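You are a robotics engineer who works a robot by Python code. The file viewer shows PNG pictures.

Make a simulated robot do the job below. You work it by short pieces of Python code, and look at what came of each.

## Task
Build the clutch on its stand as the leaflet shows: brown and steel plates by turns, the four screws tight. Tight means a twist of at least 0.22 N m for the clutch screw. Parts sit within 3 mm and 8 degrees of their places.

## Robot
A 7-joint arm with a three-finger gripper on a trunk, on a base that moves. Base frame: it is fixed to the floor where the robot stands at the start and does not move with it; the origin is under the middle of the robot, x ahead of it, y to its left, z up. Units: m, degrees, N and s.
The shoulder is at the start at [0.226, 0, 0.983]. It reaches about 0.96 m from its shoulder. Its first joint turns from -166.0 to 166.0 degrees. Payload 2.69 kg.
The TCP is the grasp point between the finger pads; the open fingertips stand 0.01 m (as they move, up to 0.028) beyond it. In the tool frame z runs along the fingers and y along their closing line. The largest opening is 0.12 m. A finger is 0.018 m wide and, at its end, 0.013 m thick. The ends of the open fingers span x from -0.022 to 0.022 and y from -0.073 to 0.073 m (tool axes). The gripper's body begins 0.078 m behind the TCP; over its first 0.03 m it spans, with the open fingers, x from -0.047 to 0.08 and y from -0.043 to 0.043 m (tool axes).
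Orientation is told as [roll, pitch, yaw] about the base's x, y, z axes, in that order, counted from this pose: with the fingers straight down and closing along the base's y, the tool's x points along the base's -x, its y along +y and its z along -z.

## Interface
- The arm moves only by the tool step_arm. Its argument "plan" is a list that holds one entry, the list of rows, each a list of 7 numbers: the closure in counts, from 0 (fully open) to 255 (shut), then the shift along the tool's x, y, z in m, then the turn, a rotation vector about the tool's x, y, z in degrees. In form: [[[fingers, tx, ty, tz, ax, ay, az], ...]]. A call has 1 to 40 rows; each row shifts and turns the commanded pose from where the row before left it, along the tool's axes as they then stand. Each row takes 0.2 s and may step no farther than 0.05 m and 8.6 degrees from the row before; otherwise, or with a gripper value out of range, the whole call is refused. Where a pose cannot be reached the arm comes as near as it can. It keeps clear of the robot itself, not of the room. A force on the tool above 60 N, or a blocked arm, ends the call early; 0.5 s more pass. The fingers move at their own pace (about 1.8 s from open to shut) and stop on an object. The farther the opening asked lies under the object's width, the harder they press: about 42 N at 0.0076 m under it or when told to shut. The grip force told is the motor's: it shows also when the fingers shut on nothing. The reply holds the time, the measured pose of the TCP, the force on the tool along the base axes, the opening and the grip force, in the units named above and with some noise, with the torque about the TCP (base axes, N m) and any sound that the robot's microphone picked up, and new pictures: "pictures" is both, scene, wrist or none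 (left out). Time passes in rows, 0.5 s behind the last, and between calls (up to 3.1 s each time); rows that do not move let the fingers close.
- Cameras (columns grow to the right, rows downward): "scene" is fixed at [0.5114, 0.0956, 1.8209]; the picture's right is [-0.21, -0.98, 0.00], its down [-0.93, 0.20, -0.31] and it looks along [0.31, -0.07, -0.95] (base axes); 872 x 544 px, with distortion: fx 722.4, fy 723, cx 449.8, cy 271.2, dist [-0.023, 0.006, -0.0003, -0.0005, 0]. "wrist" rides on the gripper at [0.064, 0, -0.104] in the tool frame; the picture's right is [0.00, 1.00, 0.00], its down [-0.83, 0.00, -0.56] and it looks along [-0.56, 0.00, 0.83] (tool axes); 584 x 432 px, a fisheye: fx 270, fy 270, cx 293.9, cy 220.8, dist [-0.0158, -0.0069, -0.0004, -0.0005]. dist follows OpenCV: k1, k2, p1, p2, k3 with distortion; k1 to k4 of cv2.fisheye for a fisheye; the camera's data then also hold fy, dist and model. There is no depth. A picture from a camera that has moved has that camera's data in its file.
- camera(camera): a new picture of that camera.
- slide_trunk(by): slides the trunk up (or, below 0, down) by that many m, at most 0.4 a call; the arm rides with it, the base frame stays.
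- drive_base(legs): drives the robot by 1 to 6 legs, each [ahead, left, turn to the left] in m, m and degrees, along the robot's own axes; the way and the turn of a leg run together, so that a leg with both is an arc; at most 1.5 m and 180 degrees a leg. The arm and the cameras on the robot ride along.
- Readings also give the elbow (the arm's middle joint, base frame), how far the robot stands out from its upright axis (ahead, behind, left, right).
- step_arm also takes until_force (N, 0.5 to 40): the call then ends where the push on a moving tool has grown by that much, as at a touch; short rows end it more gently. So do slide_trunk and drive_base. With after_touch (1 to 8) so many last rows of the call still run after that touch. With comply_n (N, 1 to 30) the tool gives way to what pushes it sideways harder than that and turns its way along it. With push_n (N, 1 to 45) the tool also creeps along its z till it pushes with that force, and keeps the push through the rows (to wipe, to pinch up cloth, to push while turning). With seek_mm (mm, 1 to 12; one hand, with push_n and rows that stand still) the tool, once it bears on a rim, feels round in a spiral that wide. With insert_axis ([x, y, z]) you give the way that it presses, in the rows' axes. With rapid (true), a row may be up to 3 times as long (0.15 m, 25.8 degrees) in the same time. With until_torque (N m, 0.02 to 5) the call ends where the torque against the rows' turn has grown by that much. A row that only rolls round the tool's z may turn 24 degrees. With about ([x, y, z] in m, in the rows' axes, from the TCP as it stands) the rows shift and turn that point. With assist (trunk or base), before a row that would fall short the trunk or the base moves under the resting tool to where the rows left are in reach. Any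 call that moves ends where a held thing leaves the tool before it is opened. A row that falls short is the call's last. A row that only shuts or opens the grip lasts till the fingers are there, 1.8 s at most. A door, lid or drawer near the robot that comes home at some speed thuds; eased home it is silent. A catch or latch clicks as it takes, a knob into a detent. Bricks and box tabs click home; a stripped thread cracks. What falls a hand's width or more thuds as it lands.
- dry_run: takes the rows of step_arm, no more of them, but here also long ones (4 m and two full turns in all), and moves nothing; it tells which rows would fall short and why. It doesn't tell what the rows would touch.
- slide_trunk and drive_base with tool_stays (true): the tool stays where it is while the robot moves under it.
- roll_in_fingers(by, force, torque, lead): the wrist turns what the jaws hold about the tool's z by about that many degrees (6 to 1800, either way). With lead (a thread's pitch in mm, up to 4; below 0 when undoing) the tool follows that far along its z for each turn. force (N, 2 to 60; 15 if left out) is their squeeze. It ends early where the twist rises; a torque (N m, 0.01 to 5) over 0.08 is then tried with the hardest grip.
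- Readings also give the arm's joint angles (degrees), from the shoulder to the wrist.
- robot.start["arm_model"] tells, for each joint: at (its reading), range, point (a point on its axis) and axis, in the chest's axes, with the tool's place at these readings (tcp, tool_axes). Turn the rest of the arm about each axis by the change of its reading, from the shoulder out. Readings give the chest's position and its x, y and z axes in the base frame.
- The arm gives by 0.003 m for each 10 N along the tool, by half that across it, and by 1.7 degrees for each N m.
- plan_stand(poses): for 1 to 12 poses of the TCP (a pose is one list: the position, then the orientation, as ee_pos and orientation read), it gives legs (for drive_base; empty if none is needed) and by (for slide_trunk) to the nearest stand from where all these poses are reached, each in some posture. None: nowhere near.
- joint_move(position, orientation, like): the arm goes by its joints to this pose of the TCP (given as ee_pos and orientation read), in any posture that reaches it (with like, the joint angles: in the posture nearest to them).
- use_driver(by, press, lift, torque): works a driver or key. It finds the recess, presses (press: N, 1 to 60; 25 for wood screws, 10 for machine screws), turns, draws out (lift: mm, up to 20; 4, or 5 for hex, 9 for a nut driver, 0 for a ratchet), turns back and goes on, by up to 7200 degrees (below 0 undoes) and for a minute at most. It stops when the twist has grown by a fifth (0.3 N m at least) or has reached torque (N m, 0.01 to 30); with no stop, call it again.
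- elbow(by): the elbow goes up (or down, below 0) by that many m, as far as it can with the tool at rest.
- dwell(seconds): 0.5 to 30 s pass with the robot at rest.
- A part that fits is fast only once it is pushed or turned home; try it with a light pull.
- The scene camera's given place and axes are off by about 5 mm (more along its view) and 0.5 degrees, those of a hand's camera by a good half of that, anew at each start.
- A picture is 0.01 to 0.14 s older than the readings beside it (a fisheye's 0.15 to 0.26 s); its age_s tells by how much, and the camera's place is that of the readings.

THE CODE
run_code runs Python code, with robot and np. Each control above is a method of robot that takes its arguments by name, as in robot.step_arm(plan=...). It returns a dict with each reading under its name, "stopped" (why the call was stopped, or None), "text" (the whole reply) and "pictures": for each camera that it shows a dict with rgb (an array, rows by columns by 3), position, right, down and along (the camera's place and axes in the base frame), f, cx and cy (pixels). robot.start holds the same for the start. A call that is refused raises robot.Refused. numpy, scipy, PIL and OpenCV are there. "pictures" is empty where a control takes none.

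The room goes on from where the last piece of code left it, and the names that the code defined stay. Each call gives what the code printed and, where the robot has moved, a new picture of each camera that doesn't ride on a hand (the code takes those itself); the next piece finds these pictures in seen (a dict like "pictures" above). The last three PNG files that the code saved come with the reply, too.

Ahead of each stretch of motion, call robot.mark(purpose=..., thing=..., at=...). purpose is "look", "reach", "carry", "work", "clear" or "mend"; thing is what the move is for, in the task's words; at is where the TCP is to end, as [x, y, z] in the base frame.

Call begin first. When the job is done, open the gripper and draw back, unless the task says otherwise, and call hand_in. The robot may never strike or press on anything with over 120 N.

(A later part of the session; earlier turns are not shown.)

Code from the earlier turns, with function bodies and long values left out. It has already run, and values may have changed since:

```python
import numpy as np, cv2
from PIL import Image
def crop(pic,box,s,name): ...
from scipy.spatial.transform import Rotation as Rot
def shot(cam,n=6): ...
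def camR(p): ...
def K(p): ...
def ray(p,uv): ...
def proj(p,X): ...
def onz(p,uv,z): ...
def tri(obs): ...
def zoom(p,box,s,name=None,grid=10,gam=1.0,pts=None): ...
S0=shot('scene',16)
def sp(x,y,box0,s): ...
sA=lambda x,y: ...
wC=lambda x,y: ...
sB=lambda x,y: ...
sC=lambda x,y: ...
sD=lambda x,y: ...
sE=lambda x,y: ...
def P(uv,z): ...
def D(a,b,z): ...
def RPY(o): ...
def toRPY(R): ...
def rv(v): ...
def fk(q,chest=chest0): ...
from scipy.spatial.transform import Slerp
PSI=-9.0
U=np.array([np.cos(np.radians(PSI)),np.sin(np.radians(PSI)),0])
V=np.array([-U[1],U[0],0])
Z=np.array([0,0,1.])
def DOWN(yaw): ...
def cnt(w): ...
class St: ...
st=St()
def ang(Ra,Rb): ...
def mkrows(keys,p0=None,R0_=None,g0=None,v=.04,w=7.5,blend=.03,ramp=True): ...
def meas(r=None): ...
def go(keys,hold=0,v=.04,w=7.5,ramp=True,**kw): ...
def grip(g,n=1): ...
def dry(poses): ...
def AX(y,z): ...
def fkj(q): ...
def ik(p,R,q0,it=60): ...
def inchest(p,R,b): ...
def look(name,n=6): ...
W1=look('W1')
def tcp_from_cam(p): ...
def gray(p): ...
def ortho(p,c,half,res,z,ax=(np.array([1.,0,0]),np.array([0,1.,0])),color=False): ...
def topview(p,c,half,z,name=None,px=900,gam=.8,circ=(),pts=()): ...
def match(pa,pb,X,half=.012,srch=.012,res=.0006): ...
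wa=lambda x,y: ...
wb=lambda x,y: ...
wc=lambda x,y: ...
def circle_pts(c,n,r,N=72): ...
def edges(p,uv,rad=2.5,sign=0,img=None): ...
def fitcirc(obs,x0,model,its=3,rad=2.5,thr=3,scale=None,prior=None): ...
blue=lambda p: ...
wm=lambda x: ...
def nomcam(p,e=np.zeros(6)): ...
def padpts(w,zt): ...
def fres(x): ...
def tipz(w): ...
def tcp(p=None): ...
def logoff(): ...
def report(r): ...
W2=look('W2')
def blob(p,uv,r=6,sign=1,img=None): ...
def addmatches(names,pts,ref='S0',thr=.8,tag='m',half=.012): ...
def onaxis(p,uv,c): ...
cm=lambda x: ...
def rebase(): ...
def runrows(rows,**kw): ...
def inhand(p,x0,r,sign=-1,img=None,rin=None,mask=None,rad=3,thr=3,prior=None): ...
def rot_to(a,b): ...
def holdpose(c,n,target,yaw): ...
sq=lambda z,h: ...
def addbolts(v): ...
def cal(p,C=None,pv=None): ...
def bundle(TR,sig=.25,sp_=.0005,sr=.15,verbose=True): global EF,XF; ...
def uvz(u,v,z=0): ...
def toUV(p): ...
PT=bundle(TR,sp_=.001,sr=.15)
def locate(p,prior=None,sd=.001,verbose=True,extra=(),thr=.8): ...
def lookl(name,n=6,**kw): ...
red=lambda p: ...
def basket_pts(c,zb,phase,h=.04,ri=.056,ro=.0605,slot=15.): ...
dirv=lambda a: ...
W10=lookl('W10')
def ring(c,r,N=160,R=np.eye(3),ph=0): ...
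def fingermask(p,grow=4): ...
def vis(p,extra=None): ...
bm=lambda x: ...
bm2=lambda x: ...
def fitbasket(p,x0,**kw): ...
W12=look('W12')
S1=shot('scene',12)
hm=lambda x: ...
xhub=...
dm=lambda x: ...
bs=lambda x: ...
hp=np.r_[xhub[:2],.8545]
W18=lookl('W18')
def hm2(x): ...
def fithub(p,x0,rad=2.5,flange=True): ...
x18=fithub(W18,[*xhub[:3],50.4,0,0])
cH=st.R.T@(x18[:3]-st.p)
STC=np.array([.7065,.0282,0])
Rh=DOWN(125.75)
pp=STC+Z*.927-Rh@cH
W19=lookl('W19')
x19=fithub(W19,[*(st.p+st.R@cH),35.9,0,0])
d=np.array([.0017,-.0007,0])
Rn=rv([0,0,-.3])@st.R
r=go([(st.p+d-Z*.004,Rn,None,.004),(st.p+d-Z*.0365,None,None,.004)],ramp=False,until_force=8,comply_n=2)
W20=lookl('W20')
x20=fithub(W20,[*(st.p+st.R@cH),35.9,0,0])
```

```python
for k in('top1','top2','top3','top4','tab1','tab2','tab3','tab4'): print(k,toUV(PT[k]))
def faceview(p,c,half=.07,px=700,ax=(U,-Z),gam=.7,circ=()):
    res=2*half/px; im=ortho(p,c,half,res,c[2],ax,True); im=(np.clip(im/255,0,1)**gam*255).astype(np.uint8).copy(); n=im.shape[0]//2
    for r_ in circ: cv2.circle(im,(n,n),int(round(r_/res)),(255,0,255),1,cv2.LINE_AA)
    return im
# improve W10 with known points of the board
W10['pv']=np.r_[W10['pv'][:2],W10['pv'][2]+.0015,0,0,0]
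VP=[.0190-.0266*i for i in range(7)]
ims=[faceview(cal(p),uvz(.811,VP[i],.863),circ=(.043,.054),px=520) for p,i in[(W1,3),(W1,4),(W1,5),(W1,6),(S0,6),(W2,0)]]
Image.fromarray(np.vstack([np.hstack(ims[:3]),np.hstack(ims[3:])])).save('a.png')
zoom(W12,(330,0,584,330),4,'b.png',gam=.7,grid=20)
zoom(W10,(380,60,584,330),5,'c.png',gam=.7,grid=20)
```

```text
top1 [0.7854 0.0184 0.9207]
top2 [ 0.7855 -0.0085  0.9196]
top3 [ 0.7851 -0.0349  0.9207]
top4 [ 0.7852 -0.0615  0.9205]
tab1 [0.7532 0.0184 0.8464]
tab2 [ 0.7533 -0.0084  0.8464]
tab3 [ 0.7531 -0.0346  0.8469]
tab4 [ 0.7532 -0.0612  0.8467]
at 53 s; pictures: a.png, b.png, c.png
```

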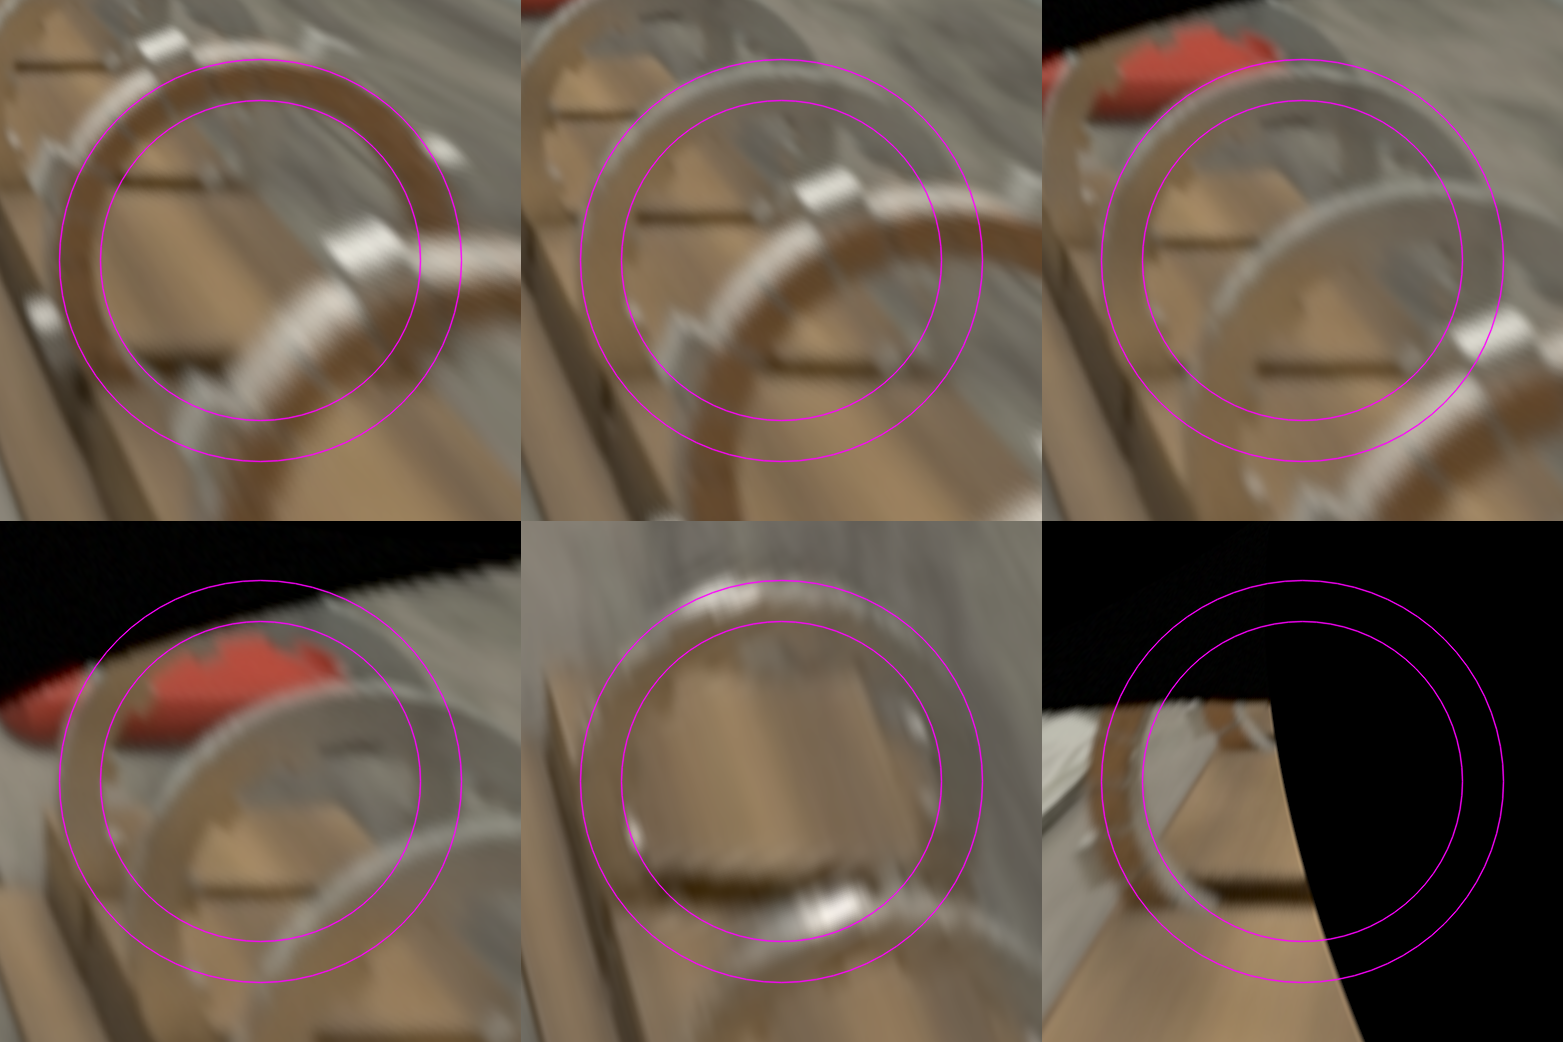

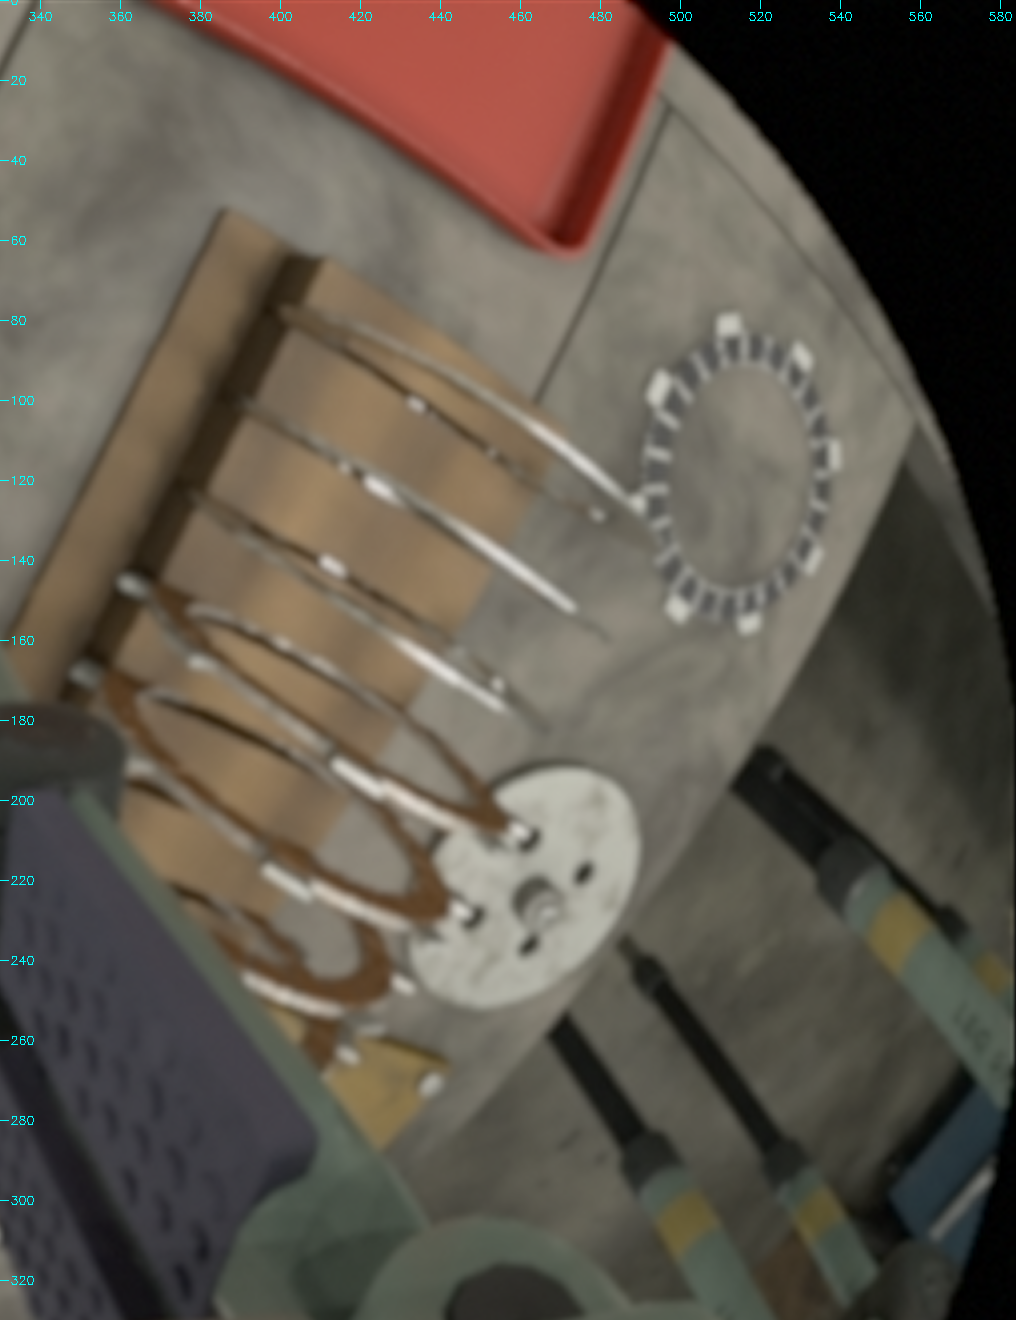

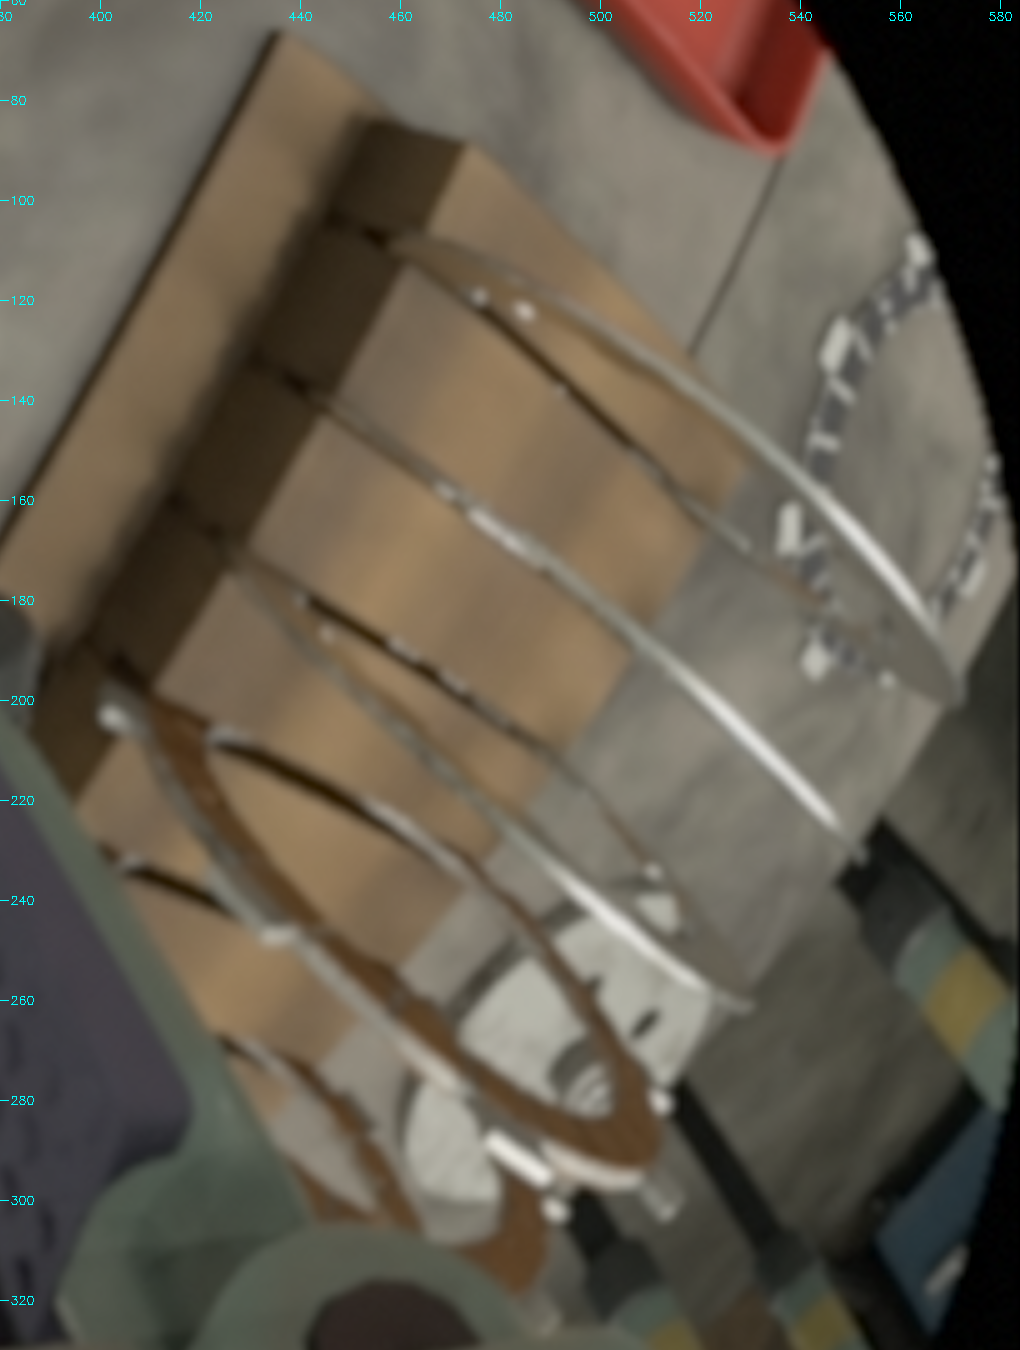

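```python
def placeR(phi,th):
    d=dirv(PSI-.1+phi); z=d*np.cos(np.radians(th))-Z*np.sin(np.radians(th)); y=Z*np.cos(np.radians(th))+d*np.sin(np.radians(th)); return AX(y,z),d
Rpl,dpl=placeR(-67.5,18); g1=uvz(.811,.0184,.934)
dry([(st.p+Z*.06,st.R),(g1+Z*.03,DOWN(171)),(g1,DOWN(171)),(g1+Z*.06,DOWN(171)),(STC+Z*.95-Rpl[:,2]*.07,Rpl),(STC+Z*.867-Rpl[:,2]*.07,Rpl),(STC+Z*.867-Rpl[:,2]*.10,Rpl)])
robot.mark(purpose='clear',thing='hub',at=[.707,.028,.95])
r=grip(cnt(.072))
W21=lookl('W21'); x21=fithub(W21,x20)
robot.mark(purpose='reach',thing='brown plate',at=g1.round(4).tolist())
r=go([(st.p+Z*.045,None,None),(g1+Z*.04+V*.03-U*.03,DOWN(160),cnt(.02)),(g1+Z*.028,DOWN(170.9),cnt(.014),.025)],hold=2)
W22=lookl('W22')
def plate_pts(c,R,brown=True,ph=22.5):
    L=[ring(c,.054,96,R),ring(c,.043,72,R)]
    if brown:
        for k in range(8): Rk=R@rv([0,0,ph+45*k]); L.append(np.array([c+Rk@[r_,s,0] for r_,s in[(.0615,-.006),(.0615,0),(.0615,.006),(.058,-.006),(.058,.006)]]))
    else:
        for k in range(12): Rk=R@rv([0,0,ph+30*k]); L.append(np.array([c+Rk@[r_,s,0] for r_,s in[(.0395,-.003),(.0395,0),(.0395,.003)]]))
    return np.vstack(L)
RRACK=np.array([U,Z,np.cross(U,Z)]).T
zoom(W22,(0,0,584,345),2.5,'a.png',gam=.8,grid=20,pts=proj(cal(W22),np.vstack([plate_pts(uvz(.811,.0184-.0266*i,.864),RRACK) for i in(0,3)])))
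```

```text
every row is in reach
t 53.5 tcp [0.7077 0.0285 0.8991] [  0.15   0.12 125.47] -cmd mm [ 0.5 -0.1  0.1] F [0.4, 0.1, 0.6] T [-0.02, -0.01, -0.01] open 0.0723 gf 0.1 stop None
   read [0.7063, 0.0296, 0.8993] [0.3, 0.0, 125.3] q [-65.8, 107.1, 76.5, 116.3, 68.4, 94.0, 1.3] elb z 1.0972 {'mean force': [0.3, 0.11, 0.42], "joints allow a turn about the tool's z of": [170.0, -100.0]}
  locate n 41 inl 37 med 0.28 shift mm [-0.5  0.  -0.1] [-0.01  0.03 -0.02] sd [0.24 0.22 0.13]
  vis tcp [0.7071 0.0286 0.8989] [  0.18   0.11 125.44]
fit [ 0.7062  0.028   0.8945 35.6344  0.3436 -0.1055] med px 0.31 n [18, 30, 14, 40, 40, 40, 22, 39, 66, 93]
t 56.1 tcp [ 0.8038 -0.1079  0.9616] [ -0.21  -0.27 170.84] -cmd mm [-0.1  0.8 -0.4] F [-1.1, 0.1, -0.4] T [-0.02, -0.02, -0.02] open 0.015 gf 0.0 stop None
   read [0.8043, -0.1077, 0.9602] [-0.2, -0.2, 170.9] q [-36.4, 112.1, 80.3, 89.3, 67.6, 99.5, -47.4] elb z 1.1242 {'mean force': [0.36, 0.09, 0.29], "joints allow a turn about the tool's z of": [220.0, -130.0]}
  locate n 27 inl 22 med 0.33 shift mm [ 0.8 -1.1 -0.2] [ 0.07 -0.03  0.2 ] sd [0.33 0.36 0.27]
  vis tcp [ 0.8046 -0.1091  0.9614] [ -0.28  -0.25 171.04]
at 56 s; pictures: scene, a.png
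```

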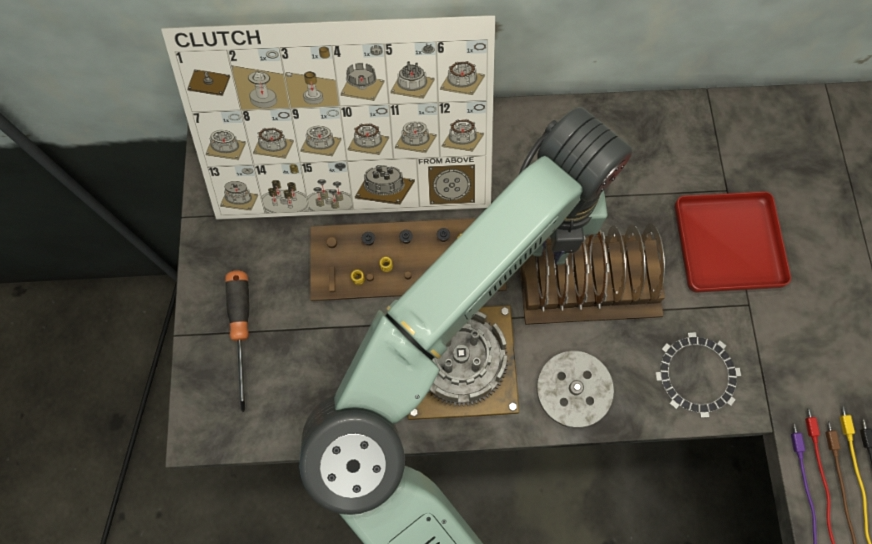

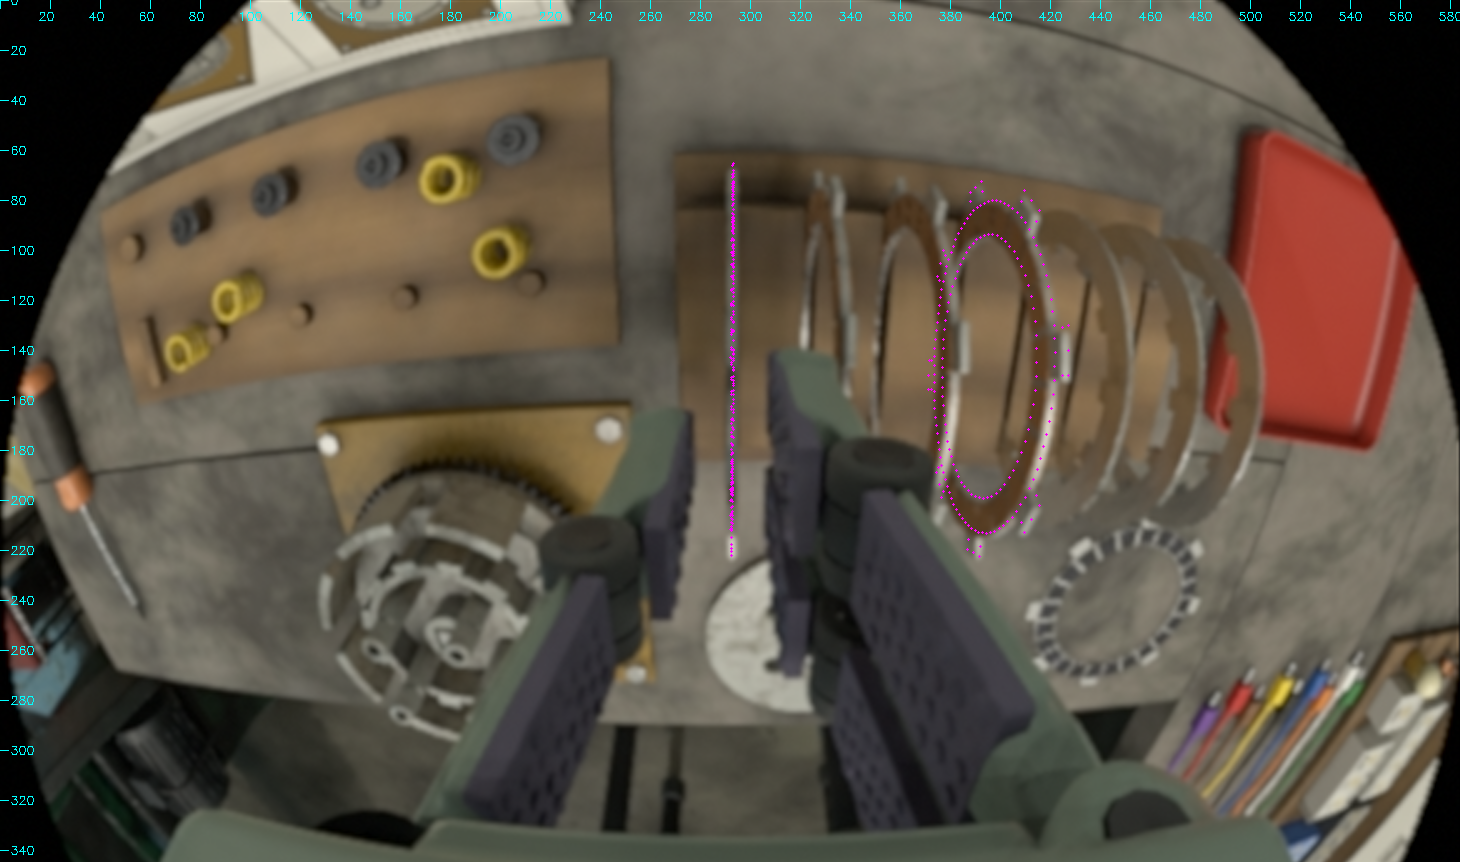

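```python
VP=[.0184-.0266*i for i in range(7)]
def face2(p,c,brown,ph,px=520):
    im=faceview(cal(p),c,px=px); n=im.shape[0]//2; res=.14/px
    for q in plate_pts(np.zeros(3),np.eye(3),brown,ph): cv2.circle(im,(int(round(n+q[0]/res)),int(round(n-q[1]/res))),1,(255,0,255),-1)
    return im
ims=[face2(W22,uvz(.811,VP[2]+.0015,.863),1,22.5),face2(W22,uvz(.811,VP[3]+.0015,.863),1,22.5),face2(W1,uvz(.811,VP[3]+.0015,.863),1,22.5)]+[face2(W22,uvz(.811,VP[i]+.0008,.859),0,15) for i in(4,5,6)]
Image.fromarray(np.vstack([np.hstack(ims[:3]),np.hstack(ims[3:])])).save('a.png')
ims=[face2(W1,uvz(.811,VP[i]+.0008,.859),0,15) for i in(4,5,6)]+[face2(S1,uvz(.811,VP[i]+.0008,.859),0,15) for i in(4,5,6)]
Image.fromarray(np.vstack([np.hstack(ims[:3]),np.hstack(ims[3:])])).save('b.png')
```

```text
at 56 s; pictures: a.png, b.png
```

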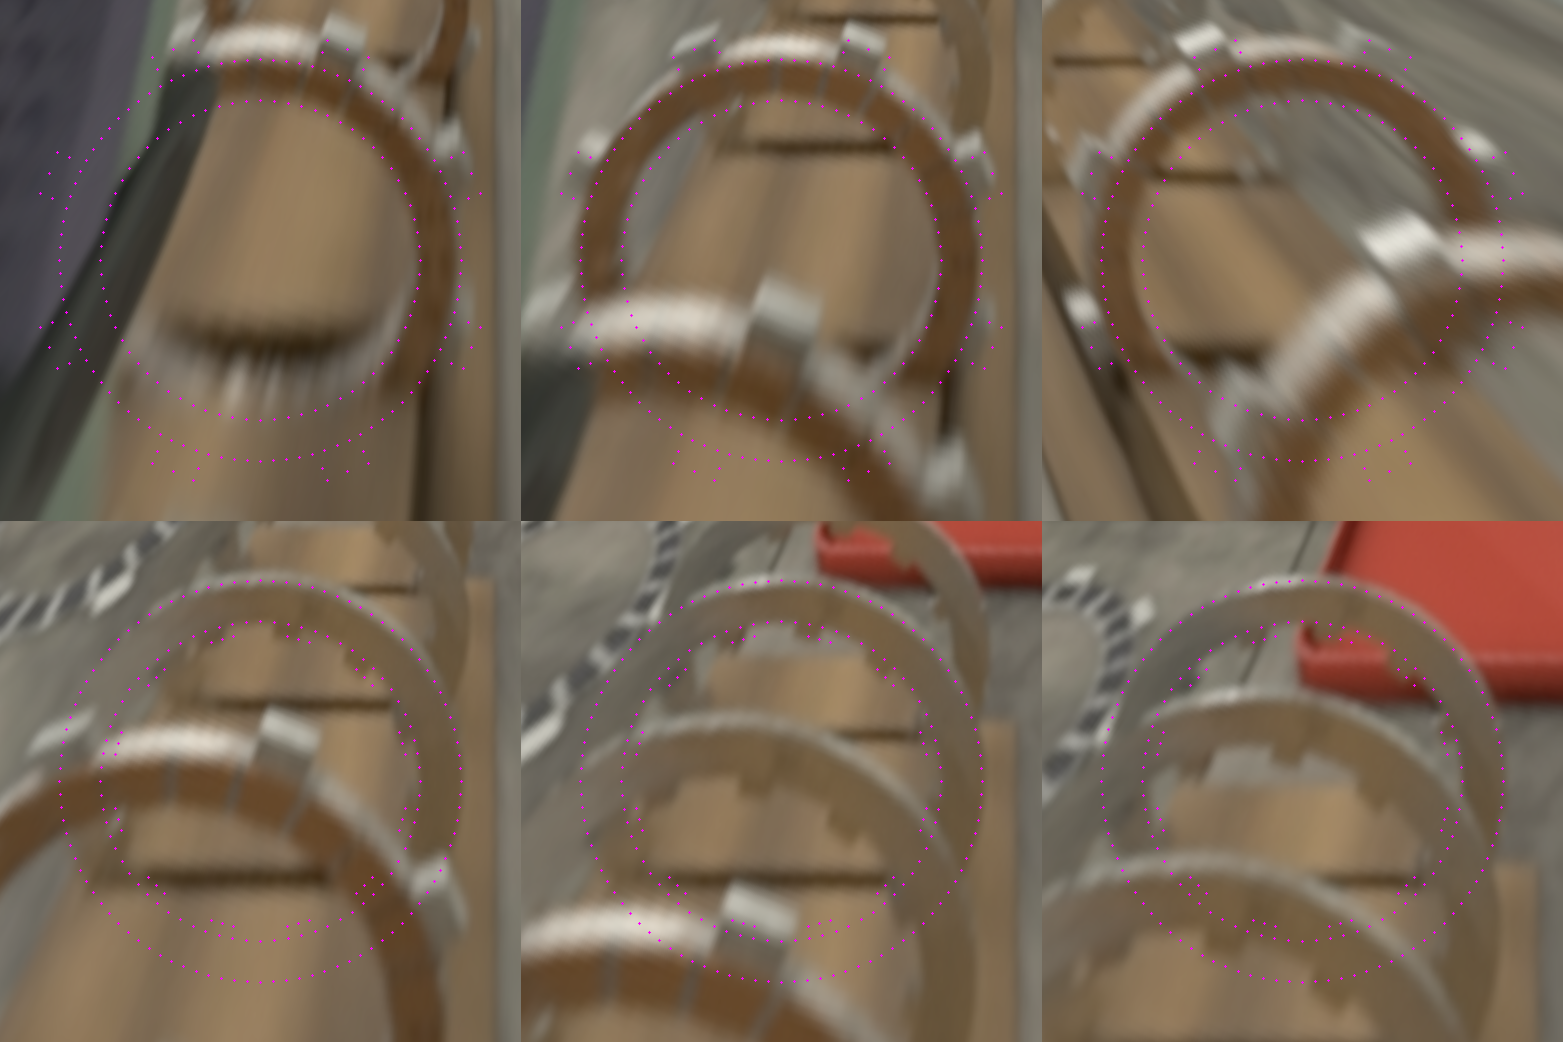

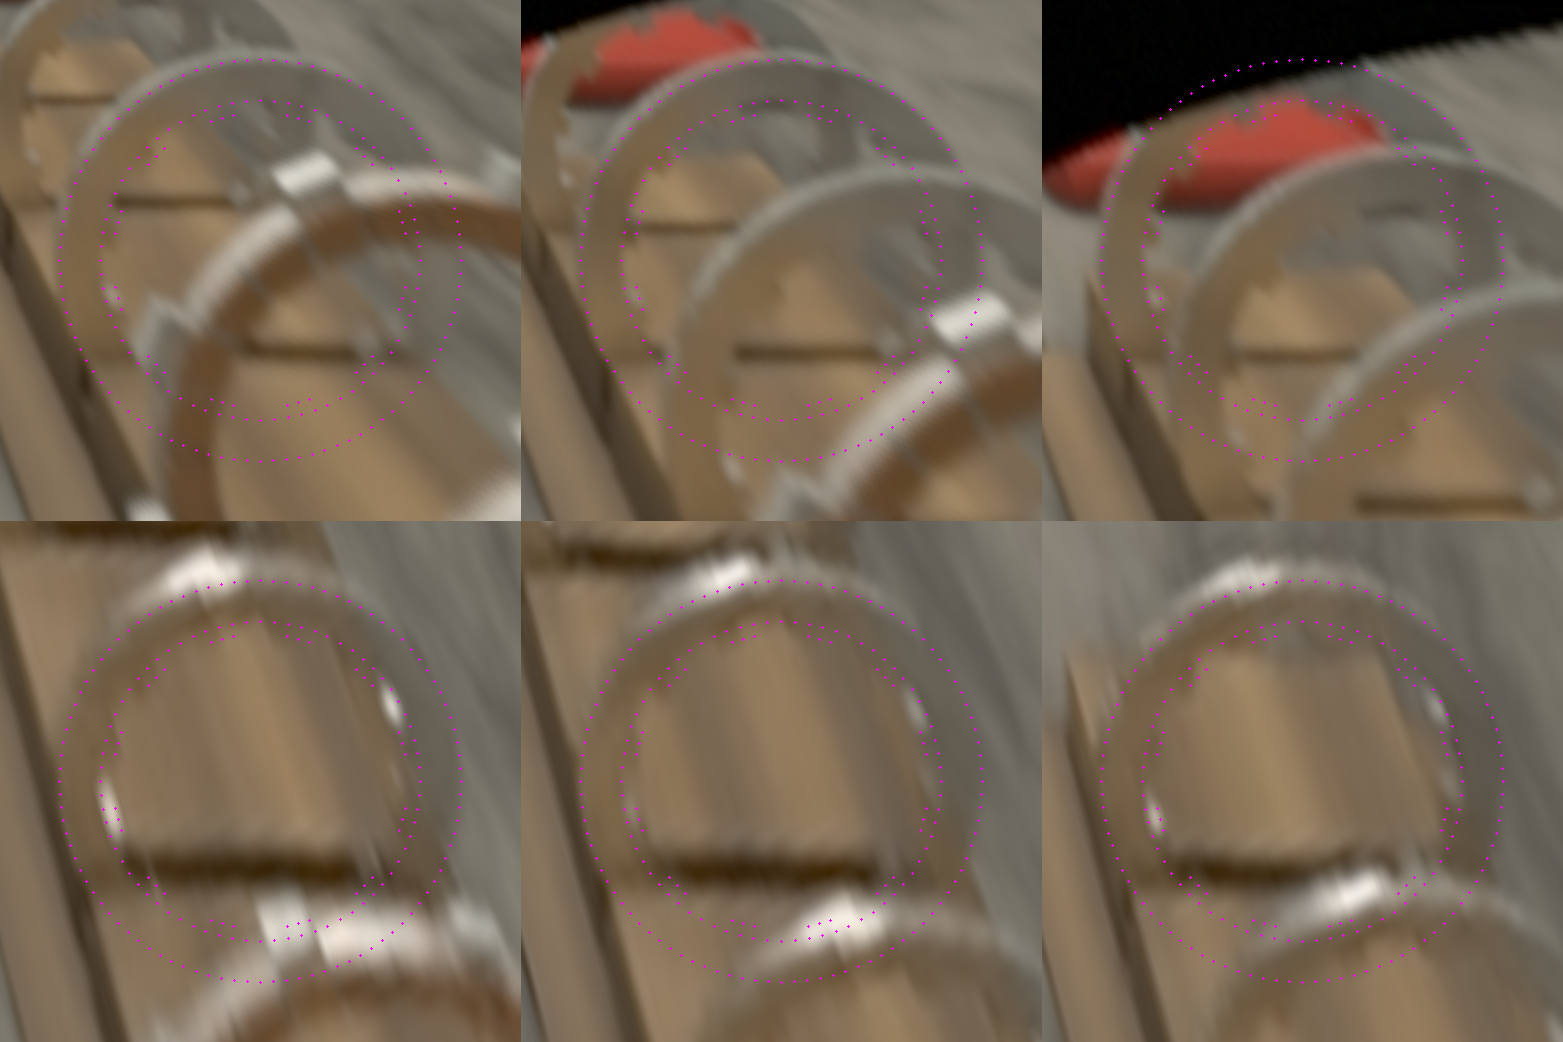

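```python
g1=uvz(.8097,.0184,.9338)
r=go([(g1,DOWN(170.9),cnt(.013),.012)])
if not r['stopped']: r=grip(255)
W23=lookl('W23'); zoom(W23,(180,20,460,300),4,'a.png',gam=.7,grid=20)
cP=st.R.T@(uvz(.8097,.0184,.8635)-st.p); print(cP)
```

```text
t 57.1 tcp [ 0.8024 -0.1092  0.9352] [  0.26   0.36 170.95] -cmd mm [-0.2 -0.7  1.4] F [-0.6, 0.4, 0.0] T [0.01, 0.0, -0.01] open 0.0137 gf 0.4 stop None
   read [0.8013, -0.1081, 0.9337] [0.3, 0.4, 170.8] q [-37.6, 110.2, 81.6, 92.8, 69.2, 96.5, -48.6] elb z 1.1137 {"joints allow a turn about the tool's z of": [220.0, -130.0]}
t 58.1 tcp [ 0.8025 -0.1092  0.9351] [  0.25   0.36 171.03] -cmd mm [-0.1 -0.8  1.3] F [0.5, 0.2, 0.6] T [-0.01, 0.0, 0.05] open 0.0022 gf 38.1 stop None
   read [0.8014, -0.1082, 0.9336] [0.3, 0.3, 170.7] q [-37.6, 110.2, 81.6, 92.8, 69.2, 96.5, -48.7] elb z 1.1137 {'mean force': [0.09, 0.27, -0.07], "joints allow a turn about the tool's z of": [220.0, -130.0]}
  locate n 24 inl 18 med 0.35 shift mm [-0.1  0.5 -1.4] [ 0.03 -0.03  0.01] sd [0.3  0.34 0.27]
  vis tcp [ 0.8025 -0.1087  0.9337] [  0.21   0.39 171.04]
[-0.0004 -0.0005  0.0702]
at 58 s; pictures: scene, a.png
```

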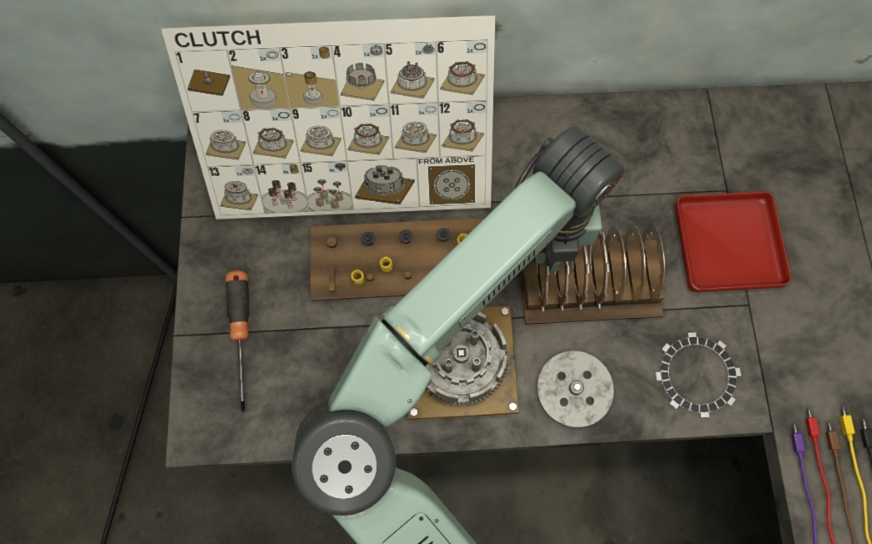

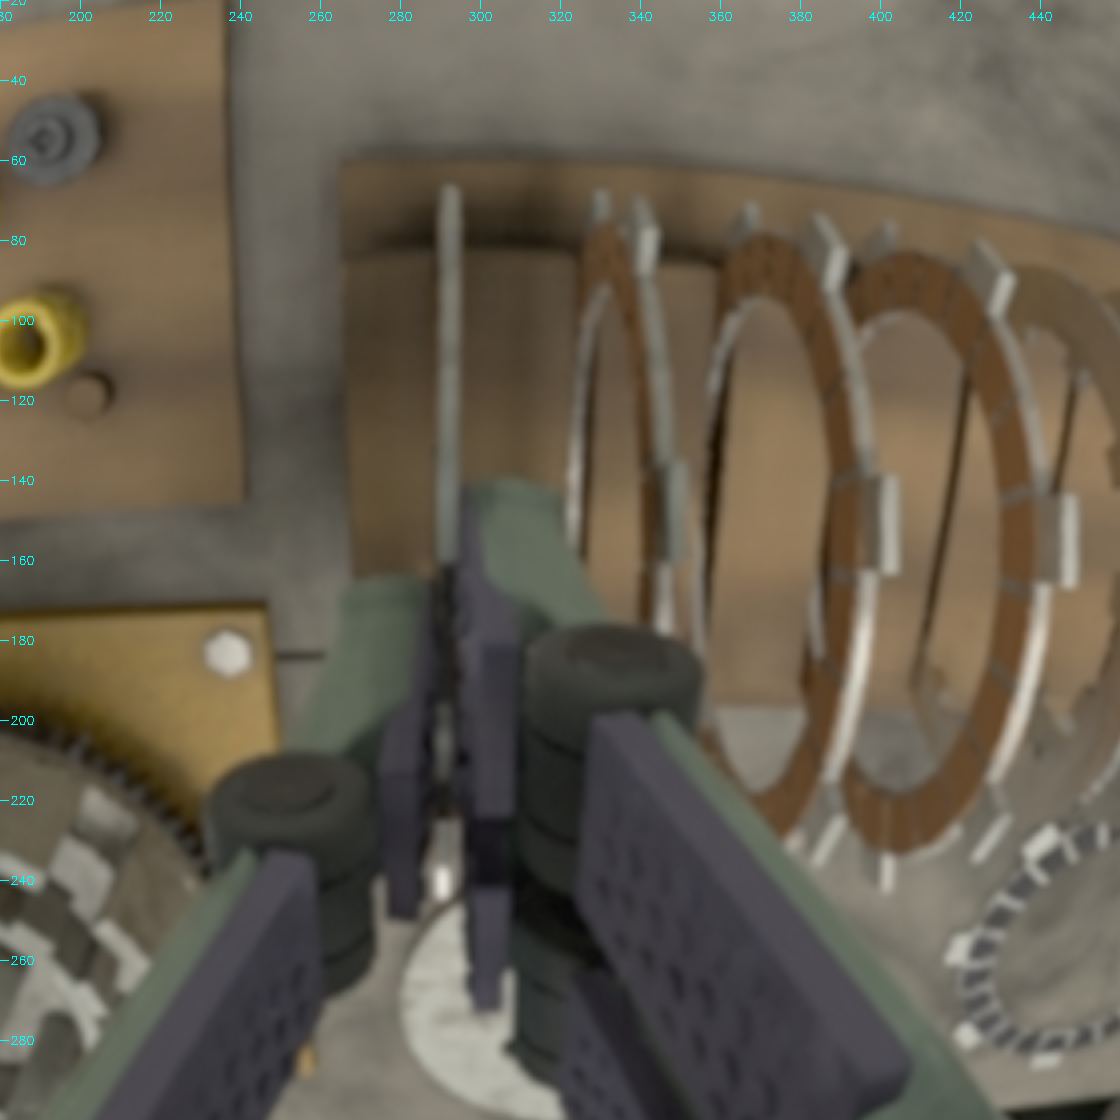

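```python
INRACK=[1,2,3,4,5,6]; RC={i:uvz(.8097 if i<4 else .8095,VP[i],.8635 if i<4 else .8585) for i in range(7)}
RPL=np.array([[1,0,0],[0,0,1],[0,-1,0]],float).T  # plate axes in the tool: a=tool x, b=tool z, normal=-tool y
def obstacles():
    O=[plate_pts(RC[i],RRACK,i<4,22.5) for i in INRACK]
    O.append(np.array([uvz(u,v,.831) for u in np.arange(.765,.856,.004) for v in np.arange(-.165,.042,.004)]))
    O.append(basket_pts(STC,0,-9.04,.870,.0573,.0617)); O+=[ring(STC+.026*dirv(35.9+90*k)+Z*.8945,.005,10) for k in range(4)]
    O+=[ring(PT[k],.01,10) for k in('sp1','sp2','sp3','sp4','sc1','sc2','sc3','sc4')]
    return np.vstack(O)
from scipy.spatial import cKDTree
def slerpR(A,B,t): return Slerp([0,1],Rot.from_matrix([A,B]))(t).as_matrix()
def centrekeys(keys,c):
    out=[];c0=st.p+st.R@c;Ra=st.R
    for k in keys:
        n=max(1,int(ang(Ra,k[1])/12))
        for t in np.arange(1,n+1)/n:
            R=slerpR(Ra,k[1],t); out.append((c0+(k[0]-c0)*t-R@c,R,None,*k[2:]))
        c0,Ra=k[0],k[1]
    return out
def clearance(keys,c,**kw):
    rows,out=mkrows(keys,**kw); T=cKDTree(obstacles()); pl=plate_pts(c,RPL); res=[]
    body=np.array([(x,y,z) for x in(-.047,0,.04,.08) for y in(-.043,.043) for z in(-.078,-.108)]+[(x,y,z) for x in(-.022,0,.022) for y in(-.015,.015) for z in(.025,0,-.02)])
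    for p,R in out: res.append((round(T.query(pl@R.T+p)[0].min()*1e3),round(T.query(body@R.T+p)[0].min()*1e3)))
    print(len(rows),'rows; clearance mm (plate,hand)',res)
cP=np.array([-.0004,0,.0702]); Rpl,dpl=placeR(-67.5-1.5,17); Rd=st.R; c0=st.p+st.R@cP
keys=centrekeys([(c0+Z*.02,Rd,.015),(c0+Z*.06,Rd,.03),(uvz(.775,.075,.955),slerpR(Rd,Rpl,.45)),(STC+Z*.94+U*.012,Rpl),(STC+Z*.917,Rpl,.02)],cP)
clearance(keys,cP)
robot.mark(purpose='carry',thing='brown plate',at=(STC+Z*.868-Rpl@cP).round(4).tolist())
r=go(keys,hold=2)
W24=lookl('W24'); S2=shot('scene',12); zoom(W24,(0,0,584,345),2.5,'a.png',gam=.7,grid=20,pts=proj(cal(W24),plate_pts(st.p+st.R@cP,st.R@RPL)))
zoom(S2,(380,280,540,440),7,'b.png',pts=proj(cal(S2),plate_pts(st.p+st.R@cP,st.R@RPL)))
```

```text
16 rows; clearance mm (plate,hand) [(1, 11), (1, 13), (16, 32), (29, 52), (33, 68), (37, 85), (42, 99), (48, 93), (54, 84), (54, 75), (50, 68), (47, 60), (41, 51), (33, 42), (20, 33), (15, 30)]
t 61.8 tcp [0.6952 0.0942 0.9388] [  72.76   -0.28 -168.53] -cmd mm [2.1 0.2 1.2] F [0.9, 0.0, -0.6] T [0.05, 0.02, -0.04] open 0.0022 gf 38.3 stop None
   read [0.6933, 0.0954, 0.9378] [72.9, -0.3, -168.6] q [-88.8, 62.0, 63.5, 109.3, 46.2, 83.7, -36.2] elb z 0.83 {'mean force': [0.0, -0.42, -0.35], "joints allow a turn about the tool's z of": [220.0, -180.0]}
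  locate n 9 inl 4 med 0.72 shift mm [-1.4  1.5 -0.8] [0.04 0.04 0.04] sd [0.28 0.29 0.29]
  vis tcp [0.6938 0.0957 0.9379] [  72.72   -0.32 -168.49]
at 62 s; pictures: scene, a.png, b.png
```

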